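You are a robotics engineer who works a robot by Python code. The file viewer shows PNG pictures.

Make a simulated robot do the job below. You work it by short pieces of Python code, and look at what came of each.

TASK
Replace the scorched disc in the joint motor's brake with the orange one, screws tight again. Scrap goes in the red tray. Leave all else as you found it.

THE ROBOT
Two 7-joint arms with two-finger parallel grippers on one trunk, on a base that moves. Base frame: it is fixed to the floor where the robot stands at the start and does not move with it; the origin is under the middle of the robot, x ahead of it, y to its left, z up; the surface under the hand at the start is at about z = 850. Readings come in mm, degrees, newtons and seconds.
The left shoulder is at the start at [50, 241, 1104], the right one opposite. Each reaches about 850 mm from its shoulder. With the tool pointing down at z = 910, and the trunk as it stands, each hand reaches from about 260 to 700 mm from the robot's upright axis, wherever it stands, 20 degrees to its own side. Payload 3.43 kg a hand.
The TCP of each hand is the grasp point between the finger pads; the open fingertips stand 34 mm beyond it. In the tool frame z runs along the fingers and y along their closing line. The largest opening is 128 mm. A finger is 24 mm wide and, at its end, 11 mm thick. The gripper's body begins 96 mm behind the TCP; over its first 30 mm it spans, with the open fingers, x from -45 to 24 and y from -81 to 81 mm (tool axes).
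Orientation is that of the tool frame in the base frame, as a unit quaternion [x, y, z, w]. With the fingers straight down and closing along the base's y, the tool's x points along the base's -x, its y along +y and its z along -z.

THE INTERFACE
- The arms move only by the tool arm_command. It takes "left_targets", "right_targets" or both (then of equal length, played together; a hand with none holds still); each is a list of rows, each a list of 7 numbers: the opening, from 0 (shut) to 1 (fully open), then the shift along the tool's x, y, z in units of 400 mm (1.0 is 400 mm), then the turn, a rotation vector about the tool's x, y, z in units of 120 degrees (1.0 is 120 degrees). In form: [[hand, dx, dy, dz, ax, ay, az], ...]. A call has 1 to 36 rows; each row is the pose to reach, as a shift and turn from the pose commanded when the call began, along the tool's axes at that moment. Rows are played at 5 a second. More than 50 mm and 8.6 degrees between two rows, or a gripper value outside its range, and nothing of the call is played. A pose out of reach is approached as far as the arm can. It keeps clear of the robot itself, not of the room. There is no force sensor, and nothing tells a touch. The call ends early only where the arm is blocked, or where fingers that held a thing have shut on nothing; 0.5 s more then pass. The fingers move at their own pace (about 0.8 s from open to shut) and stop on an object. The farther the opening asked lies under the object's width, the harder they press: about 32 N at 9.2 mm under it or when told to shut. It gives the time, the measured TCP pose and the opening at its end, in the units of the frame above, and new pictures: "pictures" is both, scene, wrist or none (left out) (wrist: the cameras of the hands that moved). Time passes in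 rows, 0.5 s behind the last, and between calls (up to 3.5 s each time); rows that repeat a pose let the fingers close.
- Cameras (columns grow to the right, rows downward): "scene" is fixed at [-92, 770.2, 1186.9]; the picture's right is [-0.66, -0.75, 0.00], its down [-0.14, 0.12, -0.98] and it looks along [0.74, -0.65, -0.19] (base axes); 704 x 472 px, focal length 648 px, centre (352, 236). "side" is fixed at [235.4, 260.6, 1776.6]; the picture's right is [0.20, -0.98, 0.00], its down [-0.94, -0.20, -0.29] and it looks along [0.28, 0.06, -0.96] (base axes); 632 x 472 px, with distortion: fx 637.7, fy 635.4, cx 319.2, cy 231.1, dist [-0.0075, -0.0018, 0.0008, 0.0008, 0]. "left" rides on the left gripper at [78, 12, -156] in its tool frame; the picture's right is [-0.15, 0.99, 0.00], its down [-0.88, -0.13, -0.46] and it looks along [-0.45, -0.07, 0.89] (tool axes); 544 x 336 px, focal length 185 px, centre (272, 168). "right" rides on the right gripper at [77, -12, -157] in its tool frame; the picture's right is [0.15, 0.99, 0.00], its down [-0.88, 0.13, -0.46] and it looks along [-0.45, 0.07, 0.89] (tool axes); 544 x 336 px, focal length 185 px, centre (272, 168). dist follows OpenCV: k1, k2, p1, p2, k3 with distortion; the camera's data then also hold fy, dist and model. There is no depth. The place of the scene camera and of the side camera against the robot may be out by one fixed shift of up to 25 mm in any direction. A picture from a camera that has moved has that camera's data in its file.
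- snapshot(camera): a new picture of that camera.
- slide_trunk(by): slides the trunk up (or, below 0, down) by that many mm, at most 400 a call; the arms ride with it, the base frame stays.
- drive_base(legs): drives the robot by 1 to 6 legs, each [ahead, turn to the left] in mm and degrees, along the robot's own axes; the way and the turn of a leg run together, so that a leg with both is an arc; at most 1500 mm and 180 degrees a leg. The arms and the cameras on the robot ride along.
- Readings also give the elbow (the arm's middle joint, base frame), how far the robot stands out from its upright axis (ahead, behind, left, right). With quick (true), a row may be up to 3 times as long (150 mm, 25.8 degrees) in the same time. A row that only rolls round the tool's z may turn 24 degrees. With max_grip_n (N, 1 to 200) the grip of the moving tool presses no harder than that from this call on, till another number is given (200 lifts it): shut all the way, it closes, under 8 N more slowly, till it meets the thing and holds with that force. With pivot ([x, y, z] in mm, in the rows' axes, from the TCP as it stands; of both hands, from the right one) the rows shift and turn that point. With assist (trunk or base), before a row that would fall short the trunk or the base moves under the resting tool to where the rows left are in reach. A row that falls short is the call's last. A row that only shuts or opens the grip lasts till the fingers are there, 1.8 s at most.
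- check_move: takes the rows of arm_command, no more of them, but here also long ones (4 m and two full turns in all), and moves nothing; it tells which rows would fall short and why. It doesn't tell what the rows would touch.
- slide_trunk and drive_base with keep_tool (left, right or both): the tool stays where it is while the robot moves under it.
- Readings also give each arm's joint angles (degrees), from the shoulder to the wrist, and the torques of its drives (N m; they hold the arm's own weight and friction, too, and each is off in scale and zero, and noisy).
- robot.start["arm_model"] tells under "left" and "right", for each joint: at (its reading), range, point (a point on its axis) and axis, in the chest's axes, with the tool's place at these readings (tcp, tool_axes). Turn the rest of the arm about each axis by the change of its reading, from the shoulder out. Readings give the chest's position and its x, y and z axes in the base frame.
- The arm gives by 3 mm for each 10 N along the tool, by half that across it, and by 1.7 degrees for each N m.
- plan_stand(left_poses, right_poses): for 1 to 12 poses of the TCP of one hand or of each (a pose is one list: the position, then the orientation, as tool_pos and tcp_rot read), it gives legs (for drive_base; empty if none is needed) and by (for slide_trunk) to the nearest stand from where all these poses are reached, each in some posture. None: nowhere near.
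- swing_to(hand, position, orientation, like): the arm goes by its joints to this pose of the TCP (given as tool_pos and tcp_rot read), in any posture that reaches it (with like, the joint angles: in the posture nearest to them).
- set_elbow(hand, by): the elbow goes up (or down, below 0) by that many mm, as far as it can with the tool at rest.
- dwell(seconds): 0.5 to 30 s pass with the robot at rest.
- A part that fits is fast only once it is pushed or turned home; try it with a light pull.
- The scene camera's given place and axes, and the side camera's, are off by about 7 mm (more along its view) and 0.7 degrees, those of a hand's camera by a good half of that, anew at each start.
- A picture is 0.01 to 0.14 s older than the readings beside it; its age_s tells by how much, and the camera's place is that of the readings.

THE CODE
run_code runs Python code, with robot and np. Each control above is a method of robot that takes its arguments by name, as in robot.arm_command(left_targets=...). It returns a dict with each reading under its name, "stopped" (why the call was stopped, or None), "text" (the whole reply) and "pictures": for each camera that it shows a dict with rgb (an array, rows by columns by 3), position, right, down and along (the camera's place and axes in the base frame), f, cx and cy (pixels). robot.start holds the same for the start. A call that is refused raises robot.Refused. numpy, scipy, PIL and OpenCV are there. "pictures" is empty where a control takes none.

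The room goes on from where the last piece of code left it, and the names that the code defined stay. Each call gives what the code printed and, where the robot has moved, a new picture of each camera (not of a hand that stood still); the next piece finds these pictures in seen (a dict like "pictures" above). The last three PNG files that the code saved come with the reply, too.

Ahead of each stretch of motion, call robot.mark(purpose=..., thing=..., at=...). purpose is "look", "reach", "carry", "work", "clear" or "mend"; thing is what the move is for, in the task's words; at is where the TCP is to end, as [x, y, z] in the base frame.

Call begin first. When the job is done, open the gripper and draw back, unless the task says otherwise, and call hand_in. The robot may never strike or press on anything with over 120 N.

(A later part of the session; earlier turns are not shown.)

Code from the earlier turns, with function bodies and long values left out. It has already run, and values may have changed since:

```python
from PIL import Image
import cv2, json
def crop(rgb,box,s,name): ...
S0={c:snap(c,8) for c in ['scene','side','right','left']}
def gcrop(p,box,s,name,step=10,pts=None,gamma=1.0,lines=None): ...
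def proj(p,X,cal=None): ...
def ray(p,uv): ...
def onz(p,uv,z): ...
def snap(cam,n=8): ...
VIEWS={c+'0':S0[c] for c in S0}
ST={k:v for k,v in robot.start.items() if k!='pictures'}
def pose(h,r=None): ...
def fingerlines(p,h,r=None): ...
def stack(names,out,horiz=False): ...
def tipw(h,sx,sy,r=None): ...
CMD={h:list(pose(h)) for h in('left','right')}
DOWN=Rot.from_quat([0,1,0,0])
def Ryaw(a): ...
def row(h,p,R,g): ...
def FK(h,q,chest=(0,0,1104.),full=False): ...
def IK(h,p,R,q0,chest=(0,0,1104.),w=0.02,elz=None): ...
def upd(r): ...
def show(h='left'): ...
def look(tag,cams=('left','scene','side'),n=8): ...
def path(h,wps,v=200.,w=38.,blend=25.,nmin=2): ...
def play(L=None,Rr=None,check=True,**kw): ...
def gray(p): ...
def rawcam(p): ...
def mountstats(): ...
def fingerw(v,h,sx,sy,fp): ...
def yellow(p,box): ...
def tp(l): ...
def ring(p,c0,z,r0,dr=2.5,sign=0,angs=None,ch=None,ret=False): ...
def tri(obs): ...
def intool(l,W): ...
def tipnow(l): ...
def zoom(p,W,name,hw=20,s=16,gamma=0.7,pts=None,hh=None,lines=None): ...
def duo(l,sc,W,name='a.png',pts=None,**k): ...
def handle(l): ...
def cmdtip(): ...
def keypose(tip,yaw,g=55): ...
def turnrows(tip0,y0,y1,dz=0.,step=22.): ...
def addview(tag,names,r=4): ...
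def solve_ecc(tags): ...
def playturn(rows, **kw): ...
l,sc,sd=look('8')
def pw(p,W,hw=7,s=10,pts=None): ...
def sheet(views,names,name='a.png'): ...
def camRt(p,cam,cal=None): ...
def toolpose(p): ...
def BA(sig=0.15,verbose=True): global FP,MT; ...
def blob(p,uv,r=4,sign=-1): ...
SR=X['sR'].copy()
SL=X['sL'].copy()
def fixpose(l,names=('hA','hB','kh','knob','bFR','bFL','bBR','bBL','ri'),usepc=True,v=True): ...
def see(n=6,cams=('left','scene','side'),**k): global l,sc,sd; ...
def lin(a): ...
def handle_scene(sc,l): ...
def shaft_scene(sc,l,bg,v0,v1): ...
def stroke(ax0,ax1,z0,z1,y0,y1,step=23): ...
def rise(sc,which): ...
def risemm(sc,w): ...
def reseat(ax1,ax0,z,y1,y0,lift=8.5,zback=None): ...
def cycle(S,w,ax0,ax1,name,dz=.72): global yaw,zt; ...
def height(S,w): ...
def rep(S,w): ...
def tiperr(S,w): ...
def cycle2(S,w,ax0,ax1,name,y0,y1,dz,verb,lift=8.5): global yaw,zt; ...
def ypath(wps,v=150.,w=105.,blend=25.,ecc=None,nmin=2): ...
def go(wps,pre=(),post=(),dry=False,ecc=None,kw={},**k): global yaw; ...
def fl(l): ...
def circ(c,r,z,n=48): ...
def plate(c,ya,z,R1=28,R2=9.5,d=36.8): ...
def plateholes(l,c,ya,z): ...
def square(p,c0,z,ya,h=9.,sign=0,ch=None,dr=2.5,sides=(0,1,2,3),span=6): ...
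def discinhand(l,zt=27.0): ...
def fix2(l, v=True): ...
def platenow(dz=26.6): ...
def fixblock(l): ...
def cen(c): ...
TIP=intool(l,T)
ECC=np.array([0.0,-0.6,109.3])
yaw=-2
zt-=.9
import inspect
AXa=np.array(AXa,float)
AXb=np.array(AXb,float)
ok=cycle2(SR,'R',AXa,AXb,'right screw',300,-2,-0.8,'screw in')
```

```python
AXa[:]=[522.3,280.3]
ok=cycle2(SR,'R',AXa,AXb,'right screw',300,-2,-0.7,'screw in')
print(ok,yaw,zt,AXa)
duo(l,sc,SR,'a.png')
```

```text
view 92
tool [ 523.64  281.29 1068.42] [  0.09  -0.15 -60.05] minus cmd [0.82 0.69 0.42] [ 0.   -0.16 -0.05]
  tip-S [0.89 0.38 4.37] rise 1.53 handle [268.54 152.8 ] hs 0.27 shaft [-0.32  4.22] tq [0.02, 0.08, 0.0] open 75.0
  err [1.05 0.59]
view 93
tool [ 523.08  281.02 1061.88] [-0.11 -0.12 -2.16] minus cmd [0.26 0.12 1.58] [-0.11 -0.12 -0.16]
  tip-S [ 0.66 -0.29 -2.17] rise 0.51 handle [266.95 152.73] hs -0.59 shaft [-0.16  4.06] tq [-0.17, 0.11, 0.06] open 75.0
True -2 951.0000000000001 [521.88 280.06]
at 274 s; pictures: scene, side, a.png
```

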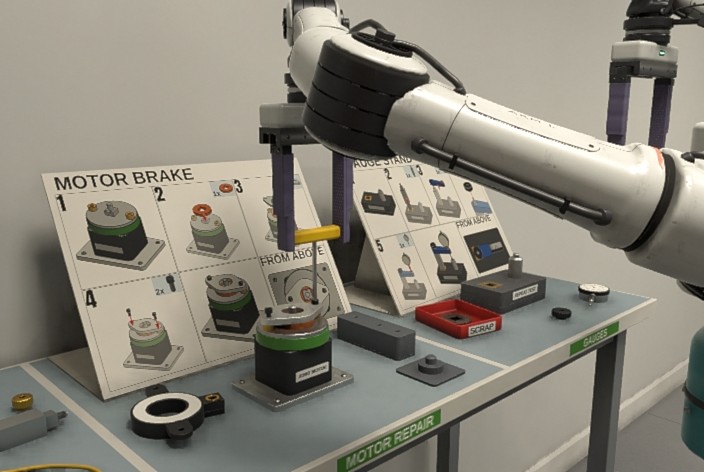

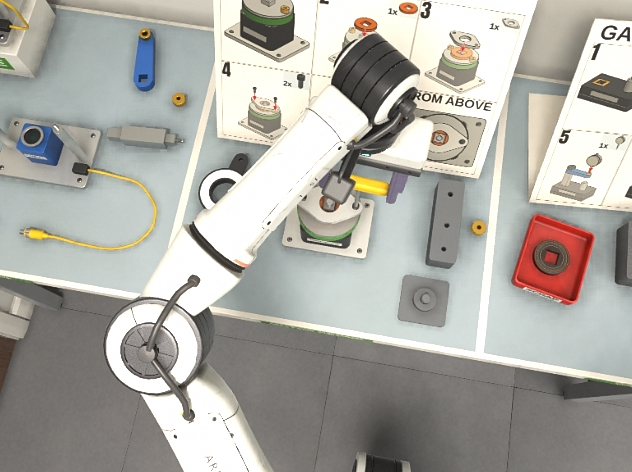

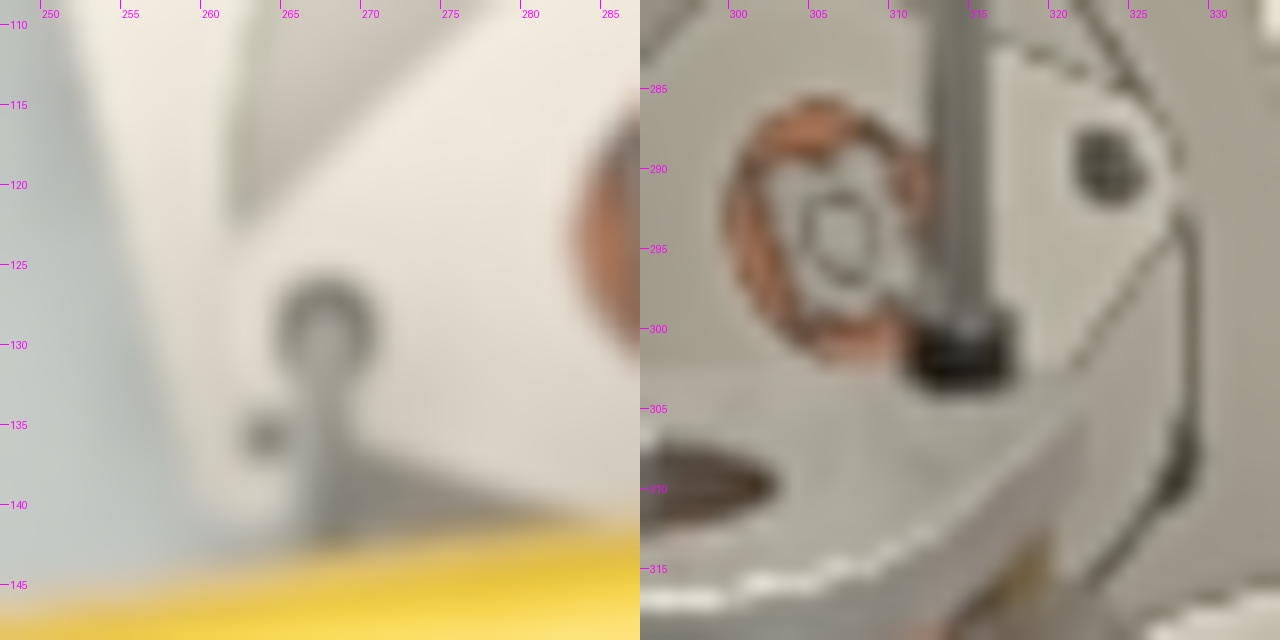

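```python
LXa=np.array([520.5,354.0]); LXb=np.array([521.1,353.6])
rows=[keypose([*AXb,zt+3],yaw),keypose([*AXb,zt+9],yaw)]
n=15; w=np.ones(n); w[0]=w[-1]=.5; k=np.cumsum(w)/w.sum()
for i,a in enumerate(k):
    s=np.clip((a-0.05)/0.8,0,1); s=s*s*(3-2*s)
    xy=AXb+(LXa-AXb)*s
    z=np.interp(a,[0,0.15,0.6,1],[zt+12,969,969,964])
    rows.append(keypose([*xy,z],yaw+(300-yaw)*a))
rows.append(keypose([*LXa,962.5],300))
for p,R,g in rows: print(p+R.apply(ECC), round(np.degrees((R*DOWN.inv()).as_rotvec())[2],1))
```

```text
[522.8 280.3 954. ] -2.0
[522.8 280.3 960. ] -2.0
[522.8  280.3  964.43] 8.8
[522.77 281.37 967.29] 30.4
[522.64 285.4  969.  ] 51.9
[522.44 291.82 969.  ] 73.5
[522.19 299.99 969.  ] 95.1
[521.89 309.31 969.  ] 116.6
[521.59 319.12 969.  ] 138.2
[521.29 328.81 969.  ] 159.8
[521.01 337.75 968.91] -178.6
[520.77 345.3  968.02] -157.1
[520.6  350.83 967.12] -135.5
[520.51 353.72 966.23] -113.9
[520.5  354.   965.34] -92.4
[520.5  354.   964.45] -70.8
[520.5 354.  964. ] -60.0
[520.5 354.  962.5] -60.0
at 274 s; pictures: none, as the robot has not moved
```

```python
robot.mark(purpose='carry',thing='hex key to the left screw',at=rows[-1][0].tolist())
playturn(rows,quick=True); yaw=300
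see(cams=('left','scene'),v=False); rep(SL,'L'); e=tiperr(SL,'L'); print('err',e)
print(ST['left_joint angles'])
duo(l,sc,SL+[0,0,4.8],'a.png',pts=[SL+[0,0,4.8],tipnow(l)])
```

```text
view 94
tool [ 521.47  354.2  1072.19] [ -0.02  -0.01 -60.13] minus cmd [ 0.45 -0.1   0.39] [-0.02  0.   -0.13]
  tip-S [ 0.2  -0.36  7.98] rise 4.87 handle [268.96 152.49] hs 0.34 shaft [-0.12  4.39] tq [-0.04, 0.01, 0.09] open 75.0
err [ 0.26 -0.27]
[133.1, 41.5, -126.4, 68.7, -59.5, 96.9, 138.7]
at 278 s; pictures: scene, left, side, a.png
```

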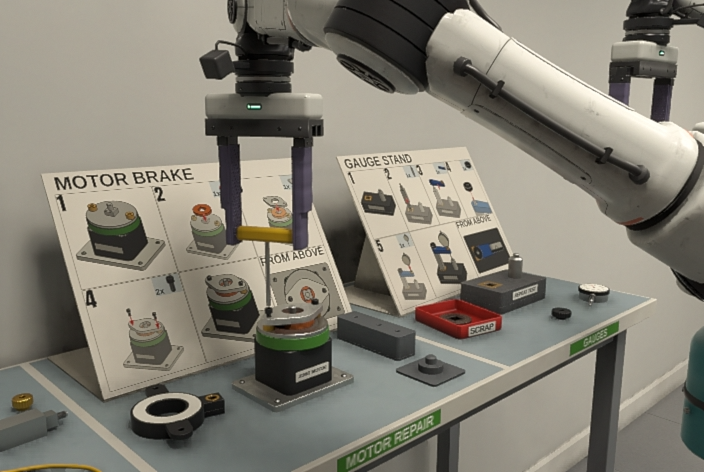

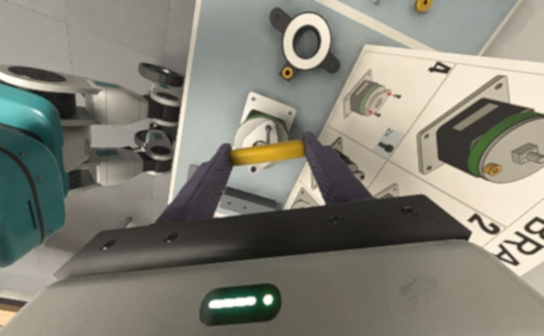

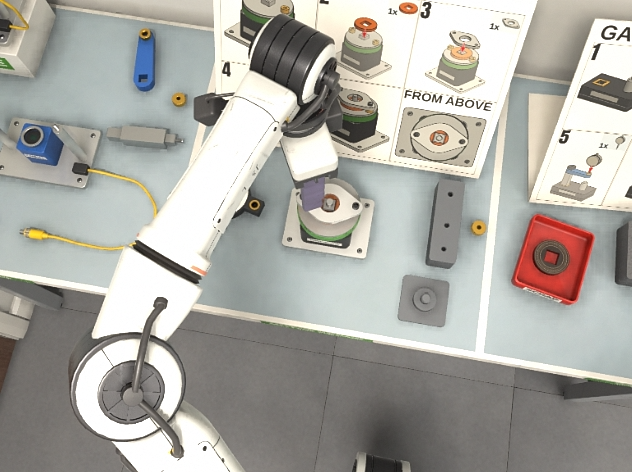

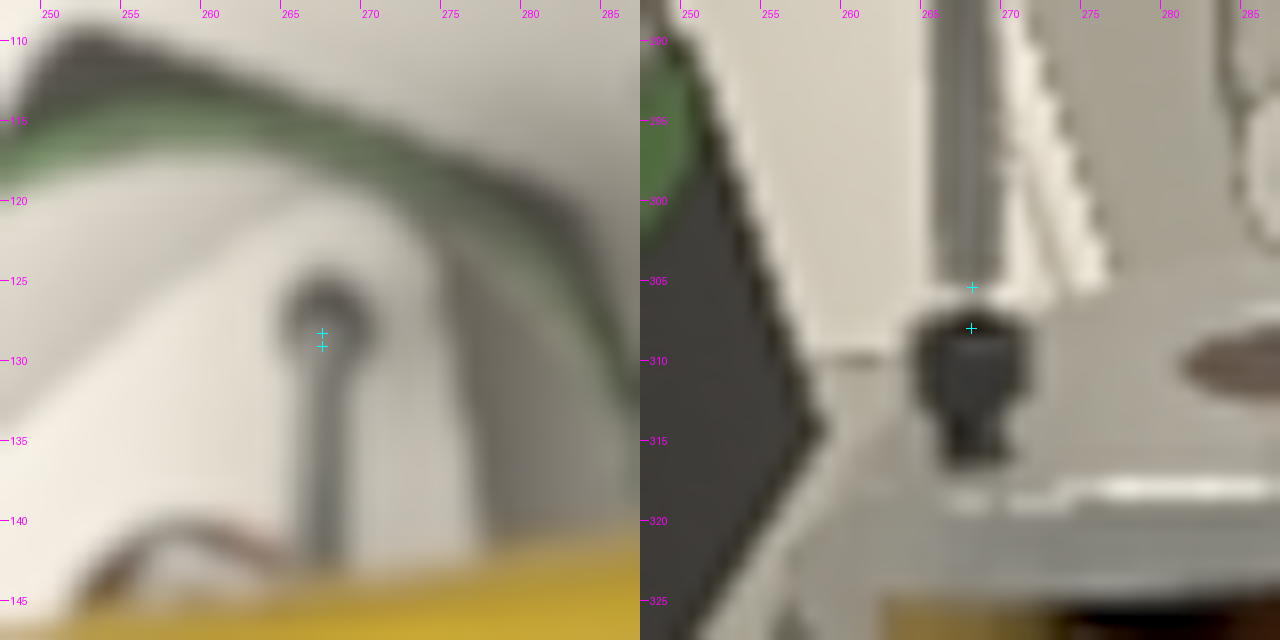

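```python
ax=LXa-0.6*e; zt=955.1
robot.mark(purpose='work',thing='left screw: seat the key and screw in',at=keypose([*LXb,zt-0.8],-2)[0].tolist())
playturn([keypose([*ax,960.9],300),keypose([*ax,957.9],300),keypose([*ax,zt],300)])
see(cams=('left','scene'),v=False); d=rep(SL,'L')
if d[2]<3.0:
    playturn(stroke(ax,LXb,zt,zt-0.8,300,-2)); yaw=-2; zt-=0.8
    see(cams=('left','scene'),v=False); d=rep(SL,'L')
print(ST['left_joint angles'])
duo(l,sc,SL+[0,0,4.8],'a.png',pts=[SL+[0,0,4.8],tipnow(l)])
```

```text
view 95
tool [ 521.05  354.55 1065.64] [  0.02  -0.21 -60.16] minus cmd [0.19 0.08 1.24] [-0.08 -0.18 -0.16]
  tip-S [ 0.12 -0.11  1.44] rise 4.9 handle [268.82 152.51] hs -0.34 shaft [-0.01  4.43] tq [-0.04, 0.24, 0.07] open 75.0
view 96
tool [ 521.15  354.51 1064.44] [ 0.07 -0.2  -2.08] minus cmd [0.03 0.31 0.84] [ 0.06 -0.2  -0.08]
  tip-S [ 0.68 -0.07  0.23] rise 3.78 handle [266.44 152.77] hs -1.12 shaft [0.11 4.54] tq [0.06, 0.26, 0.02] open 75.0
[118.0, 46.8, -99.2, 70.4, -75.9, 106.8, -157.9]
at 283 s; pictures: scene, left, side, a.png
```

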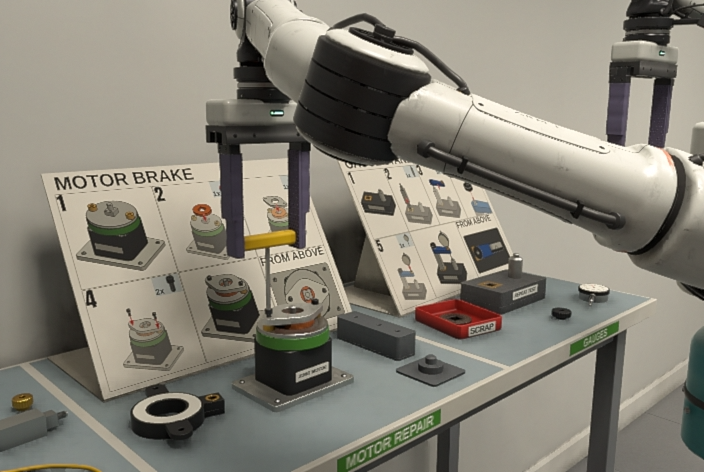

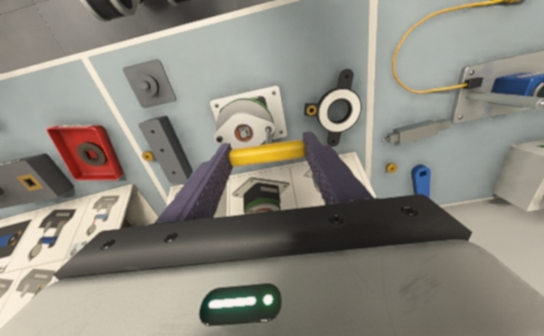

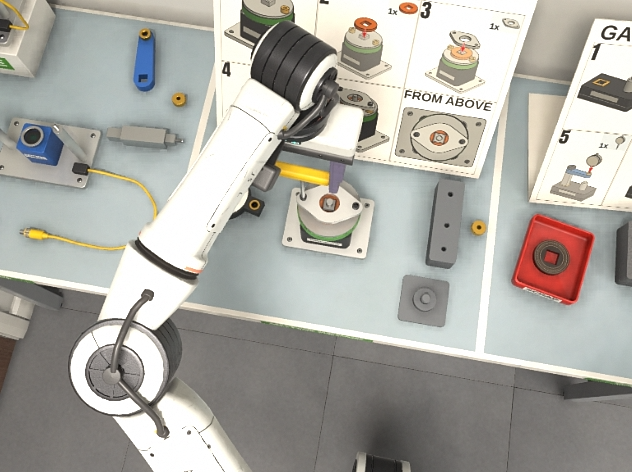

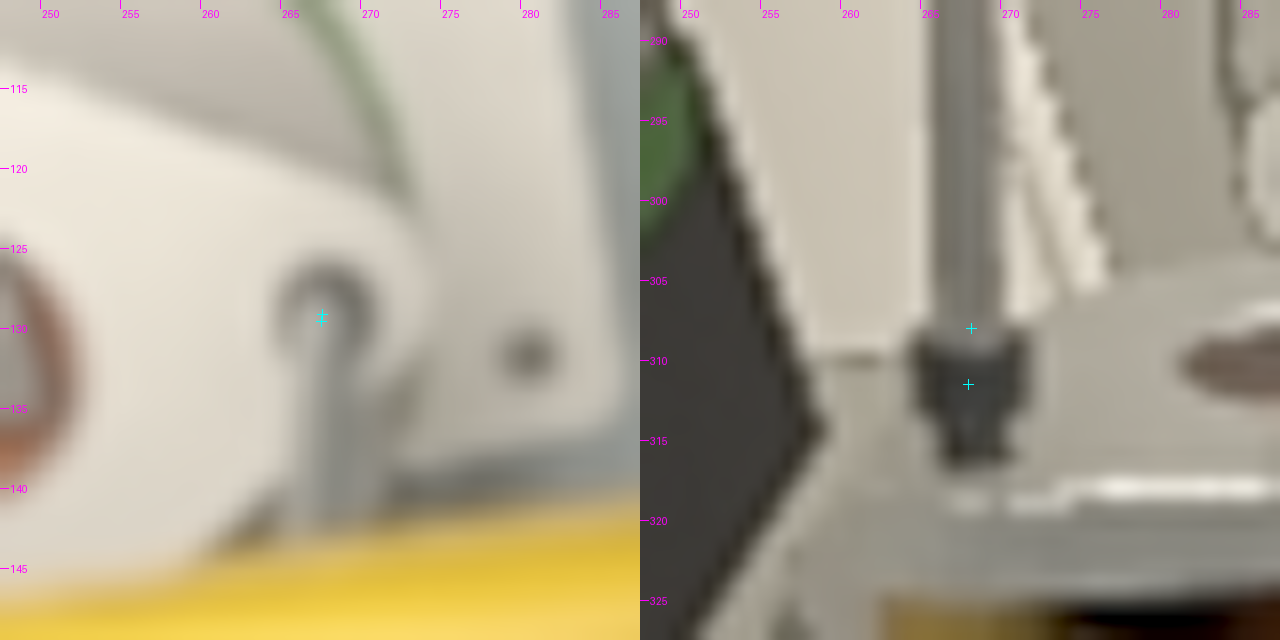

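```python
zt-=0.2
hist=[]
for i in range(3):
    LXa[:]=0.5*LXa+0.5*np.array([520.4,354.1])
    r0=risemm(sc,'L')
    ok=cycle2(SL,'L',LXa,LXb,'left screw',300,-2,-0.85,'screw in')
    r1=risemm(sc,'L'); hist.append(r1)
    print(ok,yaw,zt,LXa,ST['left_joint angles'][6])
    if not ok or not (0.4<r0-r1<1.3) or r1<1.7: break
duo(l,sc,SL,'a.png',pts=[SL,tipnow(l)])
```

```text
view 97
tool [ 521.75  355.13 1071.25] [ -0.08   0.05 -60.05] minus cmd [0.78 0.78 0.85] [-0.04  0.08 -0.05]
  tip-S [0.33 0.54 7.05] rise 3.94 handle [268.88 152.47] hs 0.12 shaft [0.11 4.16] tq [0.0, 0.06, 0.08] open 75.0
  err [0.28 0.47]
view 98
tool [ 521.33  355.17 1064.09] [-0.23 -0.05 -2.03] minus cmd [0.21 0.97 1.54] [-0.23 -0.04 -0.03]
  tip-S [ 0.55  0.03 -0.11] rise 2.97 handle [266.45 152.74] hs -0.85 shaft [0.14 4.58] tq [0.25, 0.26, 0.01] open 75.0
True -2 953.25 [520.34 353.86] -158.1
view 99
tool [ 521.11  354.98 1069.92] [  0.16   0.01 -59.9 ] minus cmd [0.22 0.7  0.37] [ 0.14 -0.06  0.1 ]
  tip-S [-0.03  0.73  5.71] rise 3.27 handle [268.94 152.44] hs 0.32 shaft [0.04 4.25] tq [-0.01, 0.07, 0.02] open 75.0
  err [-0.06  0.7 ]
view 100
tool [ 520.97  354.81 1063.27] [-0.03 -0.22 -1.77] minus cmd [-0.15  0.61  1.57] [-0.03 -0.22  0.23]
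  tip-S [ 0.53  0.05 -0.94] rise 2.25 handle [266.43 152.74] hs -0.85 shaft [0.13 4.57] tq [-0.03, 0.12, 0.01] open 75.0
True -2 952.4 [520.39 353.7 ] -157.8
view 101
tool [ 520.84  353.37 1068.86] [  0.02  -0.   -60.06] minus cmd [-0.08 -0.83  0.16] [ 0.02 -0.01 -0.06]
  tip-S [-0.41 -1.11  4.65] rise 2.78 handle [268.91 152.46] hs -0.13 shaft [-0.25  4.21] tq [0.03, 0.11, 0.01] open 75.0
  err [-0.28 -0.94]
view 102
tool [ 520.78  354.64 1062.57] [ 0.02 -0.29 -1.89] minus cmd [-0.35  0.44  1.72] [ 0.02 -0.29  0.11]
  tip-S [ 0.46 -0.02 -1.64] rise 1.34 handle [266.39 152.74] hs -0.86 shaft [0.03 4.59] tq [0.03, 0.06, 0.02] open 75.0
True -2 951.55 [520.51 354.28] -157.6
at 307 s; pictures: scene, side, a.png
```

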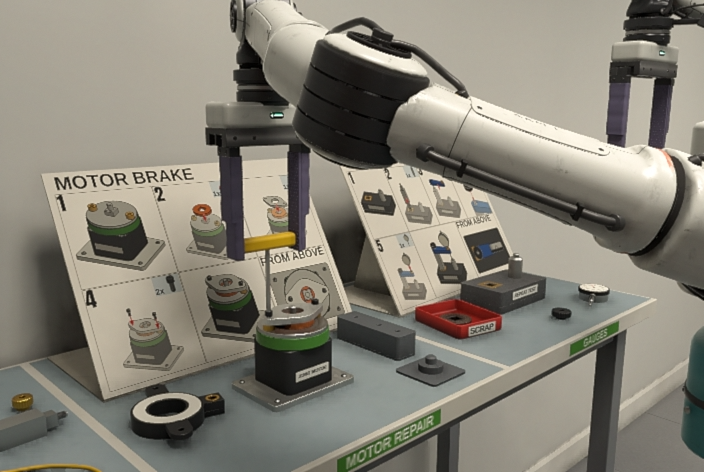

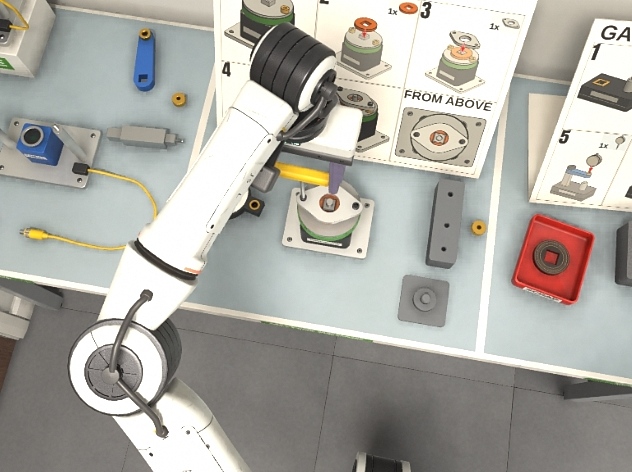

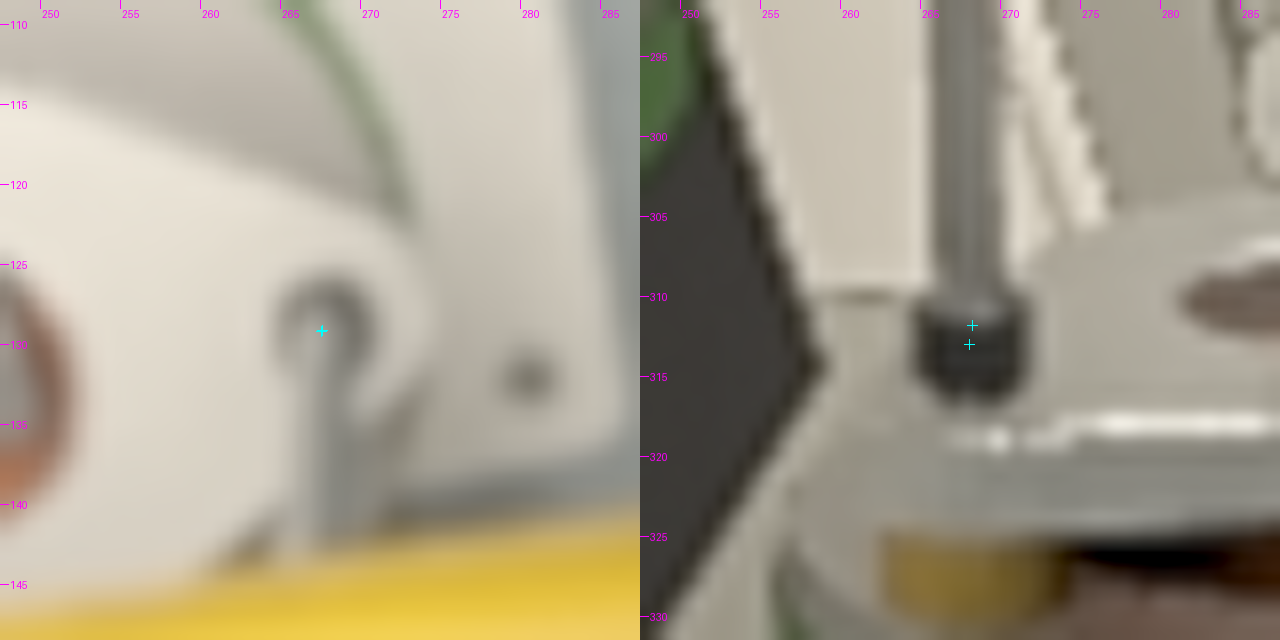

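```python
LXa[:]=[520.45,354.0]
ok=cycle2(SL,'L',LXa,LXb,'left screw',300,-2,-0.75,'screw in')
print(ok,yaw,zt,LXa)
duo(l,sc,SL,'a.png',pts=[SL,tipnow(l)])
```

```text
view 103
tool [ 520.75  354.28 1067.8 ] [  0.19   0.01 -60.12] minus cmd [-0.22 -0.02 -0.05] [ 0.16 -0.08 -0.12]
  tip-S [-0.37  0.08  3.59] rise 1.55 handle [268.93 152.42] hs 0.15 shaft [-0.12  4.38] tq [-0.06, -0.02, 0.06] open 75.0
  err [-0.31  0.16]
view 104
tool [ 521.2   354.43 1061.65] [ 0.08 -0.1  -2.07] minus cmd [0.08 0.23 1.55] [ 0.08 -0.11 -0.07]
  tip-S [ 0.54 -0.12 -2.56] rise 0.34 handle [266.4  152.72] hs -1.02 shaft [-0.02  4.56] tq [-0.03, 0.13, 0.01] open 75.0
True -2 950.8 [520.57 353.94]
at 314 s; pictures: scene, side, a.png
```

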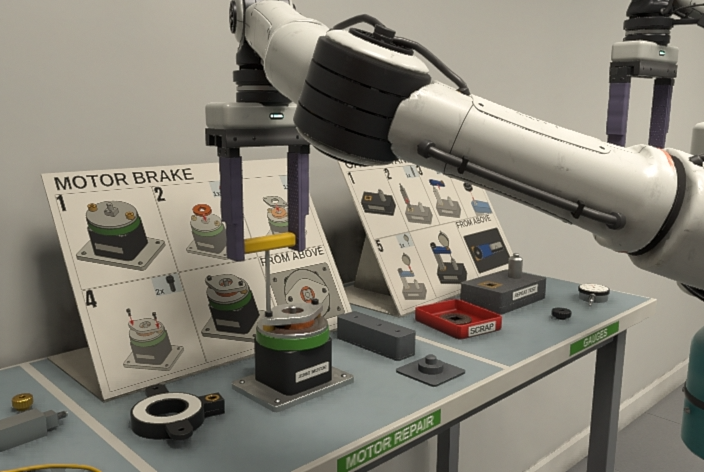

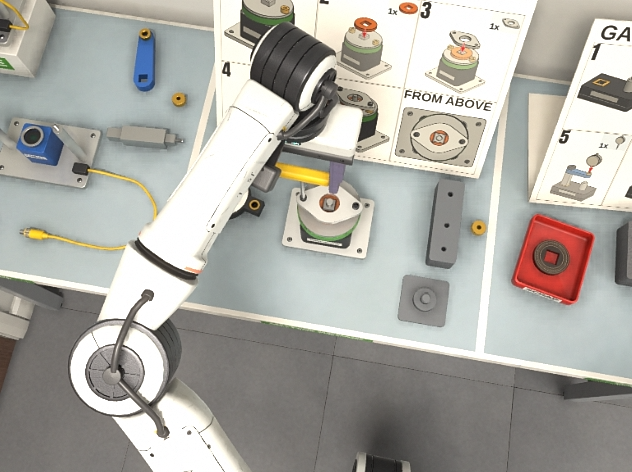

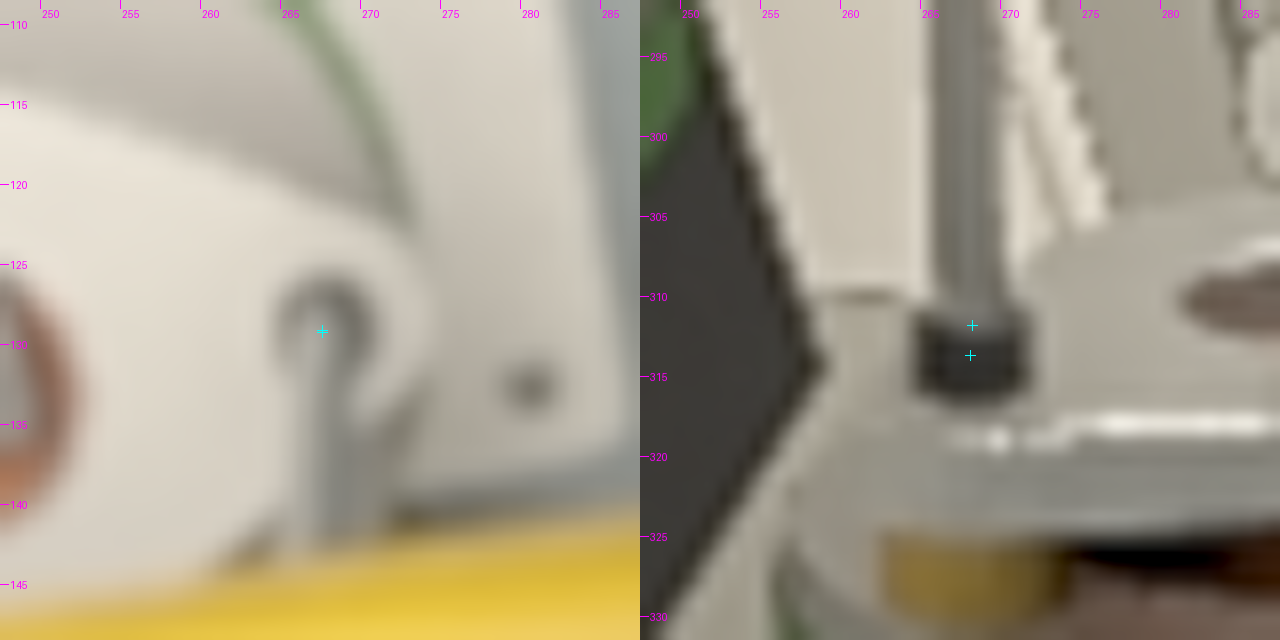

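```python
import matplotlib
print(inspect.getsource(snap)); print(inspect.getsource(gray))
def patch(p,u0,u1,v0,v1): return gray(p)[v0:v1,u0:u1]
keys=['scene23','scene104','scene102','scene100','scene98','scene96','scene95']
np.set_printoptions(linewidth=220)
ims=[]
for k in keys:
    g=patch(VIEWS[k],260,278,302,321); g=g/ gray(VIEWS[k])[295:305,260:264].mean()
    ims.append(cv2.resize(np.clip(g*220,0,255).astype(np.uint8),None,fx=12,fy=12,interpolation=cv2.INTER_NEAREST))
    print(k,'cols',np.round(g[3:12,4:14].sum(0),2), 'sum',round(g[3:12,4:14].sum(),2), 'tool z',VIEWS[k]['st']['left_tool_pos'][2])
from PIL import Image
Image.fromarray(np.hstack(ims)).save('a.png')
```

```text
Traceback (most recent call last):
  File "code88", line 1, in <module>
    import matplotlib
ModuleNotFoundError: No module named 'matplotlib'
at 314 s; pictures: none, as the robot has not moved
```

```python
def patch(p,u0,u1,v0,v1): return gray(p)[v0:v1,u0:u1]
keys=['scene23','scene104','scene102','scene100','scene98','scene96','scene95']
np.set_printoptions(linewidth=220)
ims=[]
for k in keys:
    g=patch(VIEWS[k],260,278,302,321); g=g/ gray(VIEWS[k])[295:305,260:264].mean()
    ims.append(cv2.resize(np.clip(g*220,0,255).astype(np.uint8),None,fx=12,fy=12,interpolation=cv2.INTER_NEAREST))
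    print(k,'cols',np.round(g[3:12,4:14].sum(0),2), 'sum',round(g[3:12,4:14].sum(),2), 'tool z',VIEWS[k]['st']['left_tool_pos'][2])
from PIL import Image
Image.fromarray(np.hstack(ims)).save('a.png')
```

```text
scene23 cols [8.21 7.33 4.4  4.02 4.3  4.22 4.95 7.1  7.59 7.74] sum 59.85 tool z 1061.8
scene104 cols [8.05 7.3  4.3  3.56 3.95 3.79 4.22 6.74 7.35 7.67] sum 56.92 tool z 1061.7
scene102 cols [7.97 6.8  4.03 3.35 3.63 3.59 3.98 6.18 7.09 7.66] sum 54.28 tool z 1063.5
scene100 cols [7.88 6.34 3.54 3.25 3.65 3.7  4.09 5.82 6.89 7.62] sum 52.79 tool z 1064.2
scene98 cols [7.71 5.87 3.71 3.34 3.45 3.43 3.95 5.61 6.75 7.65] sum 51.48 tool z 1063.7
scene96 cols [7.31 5.36 3.43 3.19 3.32 3.37 3.7  5.25 6.72 7.73] sum 49.36 tool z 1065.2
scene95 cols [7.11 4.86 3.11 2.79 2.74 2.74 3.03 4.71 6.18 7.02] sum 44.29 tool z 1065.6
at 314 s; pictures: a.png
```

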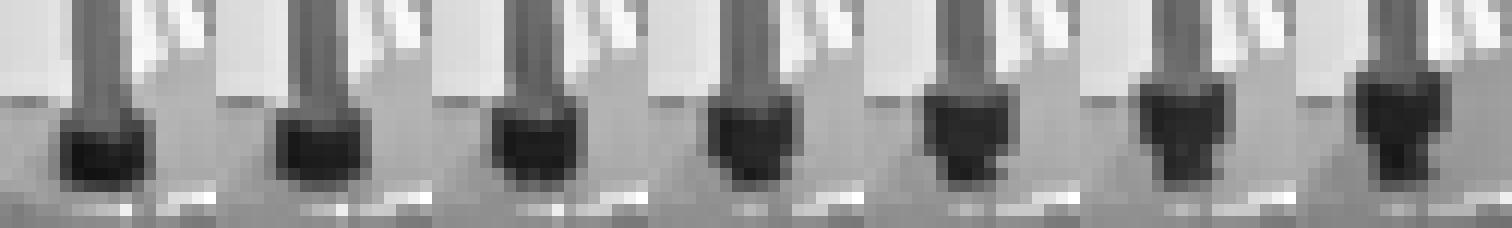

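```python
def hang():
    p=snap('left',3); c=yellow(p,(215,125,318,180)); return cen(c)
def axat(ax0,ax1,y): a=(300-y)/302; return ax0+(ax1-ax0)*a
def reseat(S,w,ax0,ax1,name,y1,dz):
    global yaw,zt,AXS
    robot.mark(purpose='work',thing=name+': reset the key for the last stroke',at=keypose([*ax0,zt+7],300)[0].tolist())
    playturn([keypose([*ax1,zt+3],yaw),keypose([*ax1,zt+8.5],yaw)]+stroke(ax1,ax0,zt+8.5,zt+8.5,yaw,300)+[keypose([*ax0,zt+7],300)]); yaw=300
    see(cams=('left','scene'),v=False); rep(S,w); e=tiperr(S,w); print('  err',e)
    if np.linalg.norm(e)>2 or ST['stopped']: return False
    AXS=ax0-0.8*e
    robot.mark(purpose='work',thing=name+': tighten with the key',at=keypose([*axat(AXS,ax1,150),zt+dz],150)[0].tolist())
    playturn([keypose([*AXS,zt+5.8],300),keypose([*AXS,zt+2.8],300),keypose([*AXS,zt],300)]+stroke(AXS,axat(AXS,ax1,y1),zt,zt+dz,300,y1)); yaw=y1; zt+=dz
    see(cams=('left','scene'),v=False); d=rep(S,w); over=toolpose(l)[0][2]-CMD['left'][0][2]
    return not ST['stopped'] and over<3.3
def yawnow():
    from scipy.spatial.transform import Rotation as Rot
    return np.degrees((Rot.from_quat(ST['left_tcp_rot'])*CMD['left'][1].inv()).as_rotvec())
def tstep(ax1,d):
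    global yaw
    y=yaw-d; tipc=cmdtip(); playturn([keypose(tipc,y)]); yaw=y
    t=ST['left_joint torques']; h=hang()
    print('yaw',yaw,'tq',t[4:],'lag',yawnow(),'open',ST['left_opening'],'handle',h,'t',ST['clock'])
    return t[6]
print(hang())
LXa[:]=[520.5,354.0]
ok=reseat(SL,'L',LXa,LXb,'left screw',235,-0.4)
print(ok,hang())
if ok and abs(ST['left_joint torques'][6])<0.18:
    for i in range(12):
        t=tstep(LXb,12)
        if abs(t)>0.18 or ST['stopped'] or abs(ST['left_opening']-75)>0.5: break
see(cams=('left','scene'),v=False); d=rep(SL,'L')
duo(l,sc,SL,'a.png',pts=[SL,tipnow(l)])
```

```text
(array([266.39, 152.73]), np.float64(-7.732985907420826))
view 105
tool [ 520.7   354.78 1066.86] [  0.12  -0.17 -60.1 ] minus cmd [-0.32  0.48 -0.24] [ 0.02 -0.2  -0.1 ]
  tip-S [-0.19  0.31  2.65] rise 0.48 handle [269.04 152.37] hs 0.23 shaft [0.36 4.46] tq [0.02, 0.08, 0.03] open 75.0
  err [-0.37  0.06]
view 106
tool [ 521.31  354.19 1061.85] [   0.01   -0.17 -124.68] minus cmd [-0.04  0.66  2.15] [-0.12 -0.07  0.32]
code26:6: RuntimeWarning: invalid value encountered in scalar divide
  return (y*np.arange(v-14,v+15)).sum()/y.sum()-c[1]
  tip-S [ 0.14 -0.05 -2.36] rise 0.47 handle [268.94 153.17] hs nan shaft [-0.06  4.39] tq [0.04, 0.12, 0.06] open 75.0
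True (array([268.96, 153.17]), np.float64(-7.995298812006699))
yaw 223 tq [0.26, 0.06, 0.02] lag [ 0.02 -0.36 -0.08] open 75.0 handle (array([268.26, 153.26]), np.float64(-7.837048714648075)) t 321.1
yaw 211 tq [0.27, 0.1, 0.01] lag [ 0.23 -0.41  0.1 ] open 75.0 handle (array([267.8 , 153.28]), np.float64(-7.720049498954043)) t 321.6
yaw 199 tq [0.41, 0.25, 0.03] lag [ 0.19 -0.43  0.11] open 75.0 handle (array([267.62, 153.32]), np.float64(-7.581688776830354)) t 322.2
yaw 187 tq [0.54, 0.17, 0.01] lag [ 0.02 -0.34 -0.12] open 75.0 handle (array([267.19, 153.53]), np.float64(-7.056786112764274)) t 322.7
yaw 175 tq [0.32, 0.04, 0.0] lag [-0.13 -0.34  0.07] open 75.0 handle (array([267.47, 153.47]), np.float64(-7.205061167483774)) t 323.2
yaw 163 tq [0.35, 0.1, 0.04] lag [ 0.21 -0.15 -0.36] open 75.0 handle (array([267.24, 153.38]), np.float64(-6.946682675954279)) t 323.9
yaw 151 tq [0.24, 0.04, -0.01] lag [ 0.08 -0.14 -0.18] open 75.0 handle (array([266.73, 153.27]), np.float64(-7.2334821027553895)) t 324.6
yaw 139 tq [0.37, -0.02, 0.02] lag [ 0.11 -0.04 -0.22] open 75.0 handle (array([266.01, 153.24]), np.float64(-6.410000167892681)) t 325.1
yaw 127 tq [0.59, 0.14, 0.01] lag [ 0.21 -0.1  -0.08] open 75.0 handle (array([265.59, 153.29]), np.float64(-7.559604285513396)) t 325.7
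yaw 115 tq [0.54, 0.14, 0.04] lag [ 0.32 -0.34 -0.09] open 75.0 handle (array([266.38, 152.98]), np.float64(-8.021415880916472)) t 326.3
yaw 103 tq [0.57, 0.1, 0.02] lag [ 0.25 -0.05 -0.09] open 75.0 handle (array([266.41, 152.66]), np.float64(-7.873220628960576)) t 326.8
yaw 91 tq [0.37, 0.1, 0.03] lag [ 0.08 -0.08 -0.03] open 75.0 handle (array([266.89, 152.44]), np.float64(-7.61491452881568)) t 327.3
view 107
tool [ 520.89  354.57 1062.35] [-0.05  0.01 90.77] minus cmd [0.62 0.71 2.65] [-0.04 -0.03 -0.23]
  tip-S [ 0.5   0.32 -1.85] rise 0.33 handle [266.9  152.49] hs 3.03 shaft [0.34 4.07] tq [0.37, 0.1, 0.03] open 75.0
at 327 s; pictures: scene, left, side, a.png
```

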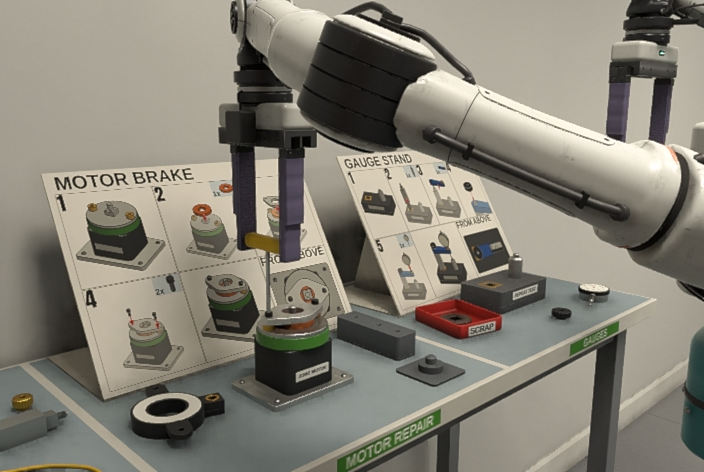

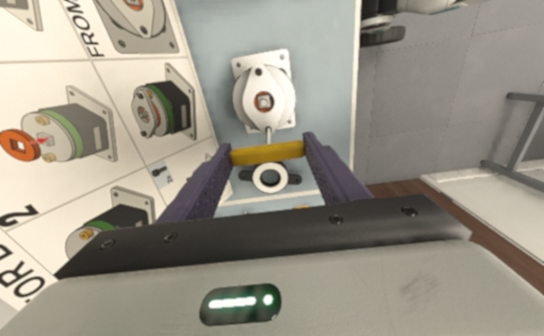

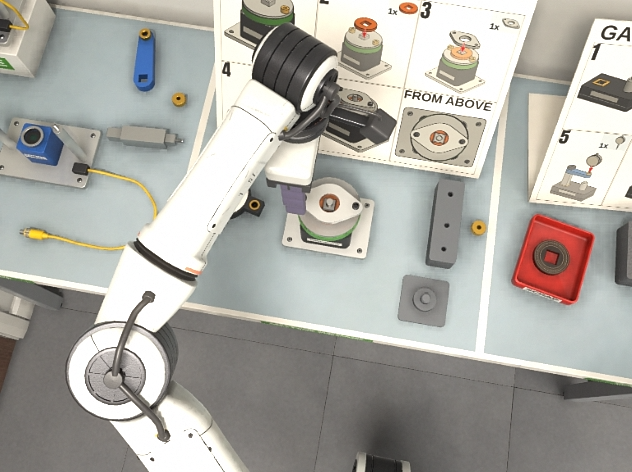

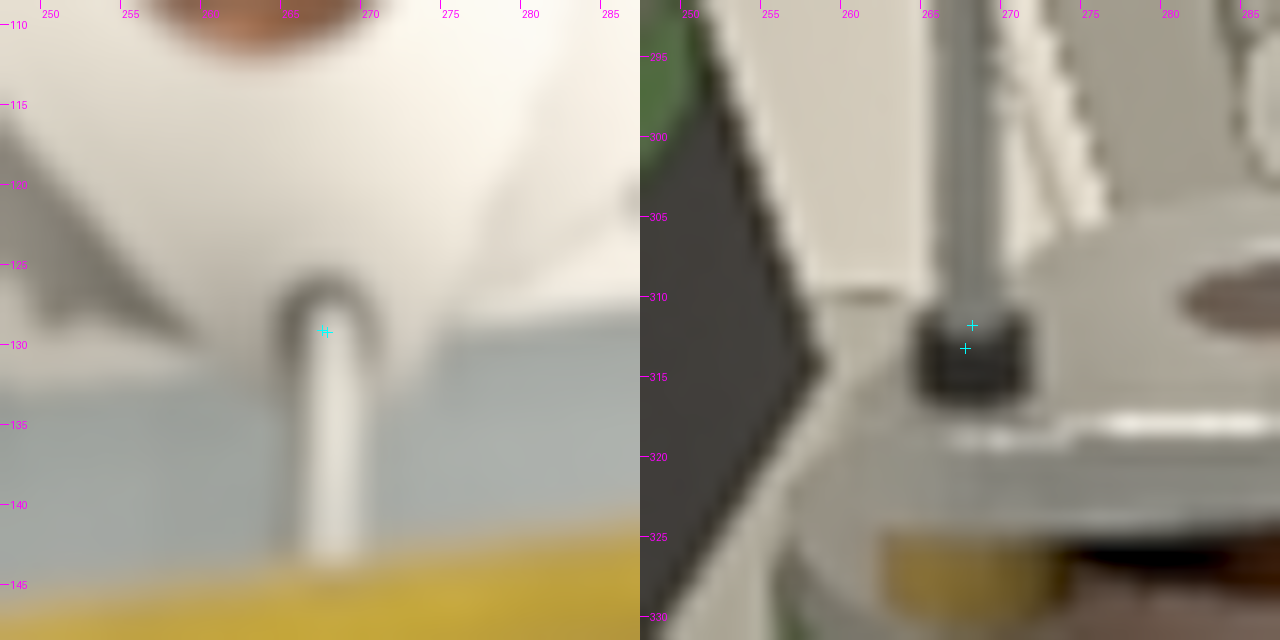

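```python
def cmpL(keys,name='a.png',box=(260,278,302,321),ref=(295,305,260,264)):
    ims=[]
    for k in keys:
        p=VIEWS[k] if isinstance(k,str) else k
        g=patch(p,*box); g=g/ gray(p)[ref[0]:ref[1],ref[2]:ref[3]].mean()
        ims.append(cv2.resize(np.clip((g**0.6)*220,0,255).astype(np.uint8),None,fx=14,fy=14,interpolation=cv2.INTER_NEAREST))
    Image.fromarray(np.hstack(ims)).save(name)
cmpL([S0['scene'],'scene23','scene107','scene106','scene105','scene104'])
for k in ['scene23','scene107','scene106','scene104']:
    print(k); print(np.round(gray(VIEWS[k])[308:319,263:274]).astype(int))
print(ST['text'][:420])
```

```text
scene23
[[176 181 182  99  81  88  86 118 169 147 134]
 [174 181 183 100  80  86  79  96 145 142 137]
 [112 146 162  96  81  87  80  88 141 145 141]
 [133 134 105  80  84  88  83  62  95 130 142]
 [139 127  69  70  80  79  79  57  56  95 141]
 [137 113  47  30  38  47  59  46  36  88 141]
 [131 106  43  15  18  23  30  26  32  87 139]
 [123 103  42  15  20  22  24  20  27  80 136]
 [121 103  48  19  14  15  18  25  41  86 129]
 [124 120  85  63  52  48  46  60  87 123 132]
 [125 120 116 117 120 122 114 126 106 115 136]]
scene107
[[185 189 189 118  83  86  89 122 160 136 124]
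 [184 189 193 137  89  85  86 102 134 130 126]
 [120 154 172 123  88  86  87 100 129 133 132]
 [143 142 104  71  83  89  89  81  78 107 131]
 [148 125  59  44  70  73  72  53  37  82 130]
 [147 115  48  21  33  37  38  28  30  79 130]
 [128  96  41  17  21  20  22  23  29  74 129]
 [111  93  42  17  21  21  20  20  23  71 128]
 [112 101  54  24  21  21  20  27  38  77 120]
 [114 111  89  66  54  52  49  63  81 114 121]
 [117 109 104 100 102 107 101 106 100 110 121]]
scene106
[[189 192 195 107  68  72  66  90 172 148 134]
 [187 193 196 121  76  72  66  78 143 141 138]
 [122 156 177 132  85  71  70  74 120 141 144]
 [143 131  93  94  85  74  74  66  73 112 142]
 [149 122  48  44  52  57  65  55  45  91 141]
 [147 118  48  21  25  27  33  30  35  88 141]
 [131 100  42  22  23  21  24  26  30  81 139]
 [117  97  42  19  21  21  22  23  29  79 136]
 [115 101  58  39  28  28  29  36  52  95 129]
 [118 116 106  93  72  70  67  80  99 124 129]
 [121 113 110 110 110 113 107 119 110 110 131]]
scene104
[[175 179 180  95  71  82  77  94 166 146 134]
 [173 179 181 108  74  80  76  82 144 143 137]
 [112 144 163 116  86  82  79  75 119 140 142]
 [132 121  88  82  85  84  82  67  74 110 140]
 [138 114  50  40  52  65  64  56  53  89 140]
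 [136 111  46  20  26  32  32  30  36  88 140]
 [128 103  44  20  24  25  25  25  34  85 137]
 [119 100  42  18  22  22  24  23  28  77 133]
 [118 102  61  41  28  27  30  35  57  94 130]
 [118 117 114  96  71  67  70  80 110 119 127]
 [123 114 114 111 111 114 111 123 109 121 134]]
clock: 327.3
left_tool_pos: [521.5, 354.5, 1059.9]
left_tcp_rot: [0.713, -0.701, 0.0, -0.001]
left_opening: 75.0
left_joint angles: [121.0, 46.3, -105.2, 70.6, -72.7, 104.2, -65.7]
left_joint torques: [8.17, -6.05, 4.18, -1.58, 0.37, 0.1, 0.03]
left_elbow: [248.7, 452.1, 1216.9]
right_tool_pos: [349.8, -221.4, 1153.0]
right_tcp_rot: [0.0, 1.0, 0.002, 0.001]
right_opening: 128.2
right_joint angles: [140.0, 47.2, -98.4
at 327 s; pictures: a.png
```

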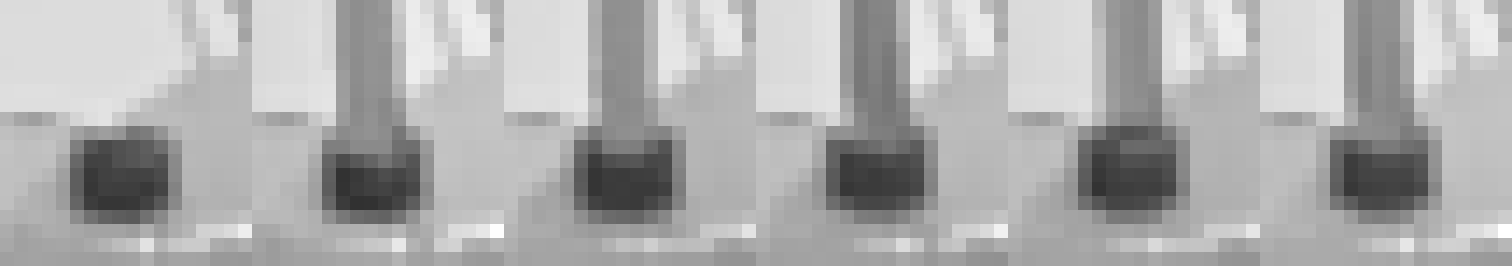

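```python
def tstep(ax1,d,z=None):
    global yaw
    y=yaw-d; tipc=cmdtip(); tipc[:2]+=np.clip(axat(AXS,ax1,y)-tipc[:2],-.15,.15)
    if z is not None: tipc[2]=z
    playturn([keypose(tipc,y)]); yaw=y
    t=ST['left_joint torques']; h=hang()
    print('yaw',yaw,'tq',t[4:],'lag',yawnow(),'open',ST['left_opening'],'handle',h[0],round(h[1],1),'t',ST['clock'])
    return t[6]
robot.mark(purpose='work',thing='left screw: tighten with the key',at=CMD['left'][0].tolist())
for i in range(8):
    t=tstep(LXb,12)
    if abs(t)>0.18 or ST['stopped'] or abs(ST['left_opening']-75)>0.5: break
see(cams=('left','scene'),v=False); d=rep(SL,'L')
print(np.round(gray(sc)[308:319,263:274]).astype(int))
cmpL([S0['scene'],'scene23',sc,'scene107','scene104'])
```

```text
yaw 79 tq [0.35, 0.1, 0.02] lag [-0.02 -0.16 -0.28] open 75.0 handle [266.18 152.6 ] -7.7 t 327.8
yaw 67 tq [0.27, 0.11, 0.04] lag [ 0.06 -0.1  -0.26] open 75.0 handle [265.68 152.67] -8.3 t 328.4
yaw 55 tq [0.1, 0.07, 0.04] lag [ 0.15 -0.05 -0.33] open 75.0 handle [266.02 152.75] -8.3 t 329.0
yaw 43 tq [0.07, 0.02, 0.0] lag [ 0.08 -0.21 -0.08] open 75.0 handle [266.54 152.65] -8.4 t 329.5
yaw 31 tq [0.17, 0.13, 0.0] lag [-0.08 -0.14  0.1 ] open 75.0 handle [266.78 152.62] -7.9 t 330.0
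yaw 19 tq [0.09, 0.08, 0.03] lag [ 0.06 -0.34 -0.11] open 75.0 handle [266.75 152.59] -7.7 t 330.6
yaw 7 tq [0.07, -0.01, 0.03] lag [ 0.01 -0.23 -0.12] open 75.0 handle [266.52 152.64] -7.8 t 331.1
yaw -5 tq [0.04, 0.07, 0.01] lag [ 0.22 -0.24  0.19] open 75.0 handle [266.39 152.73] -7.7 t 331.7
view 108
tool [ 521.21  354.65 1060.65] [ 0.01 -0.18 -4.75] minus cmd [0.06 0.46 0.95] [-0.   -0.18  0.25]
  tip-S [ 0.67 -0.05 -3.56] rise 0.05 handle [266.42 152.72] hs -0.93 shaft [0.08 4.47] tq [0.04, 0.07, 0.01] open 75.0
[[175 180 180  97  69  77  70  86 159 145 134]
 [174 179 182 115  73  74  68  80 145 142 136]
 [112 144 162 112  74  73  69  79 142 144 140]
 [133 133 103  78  73  74  70  64  95 127 141]
 [139 125  67  63  68  68  65  56  57  94 139]
 [136 113  48  29  34  43  54  44  35  87 140]
 [131 106  44  15  18  22  29  25  30  86 139]
 [124 103  43  15  19  19  22  20  26  79 136]
 [121 103  50  20  14  14  18  25  42  86 128]
 [123 119  90  65  52  49  47  61  89 124 131]
 [126 119 116 115 119 121 116 127 106 115 136]]
at 332 s; pictures: scene, left, side, a.png
```

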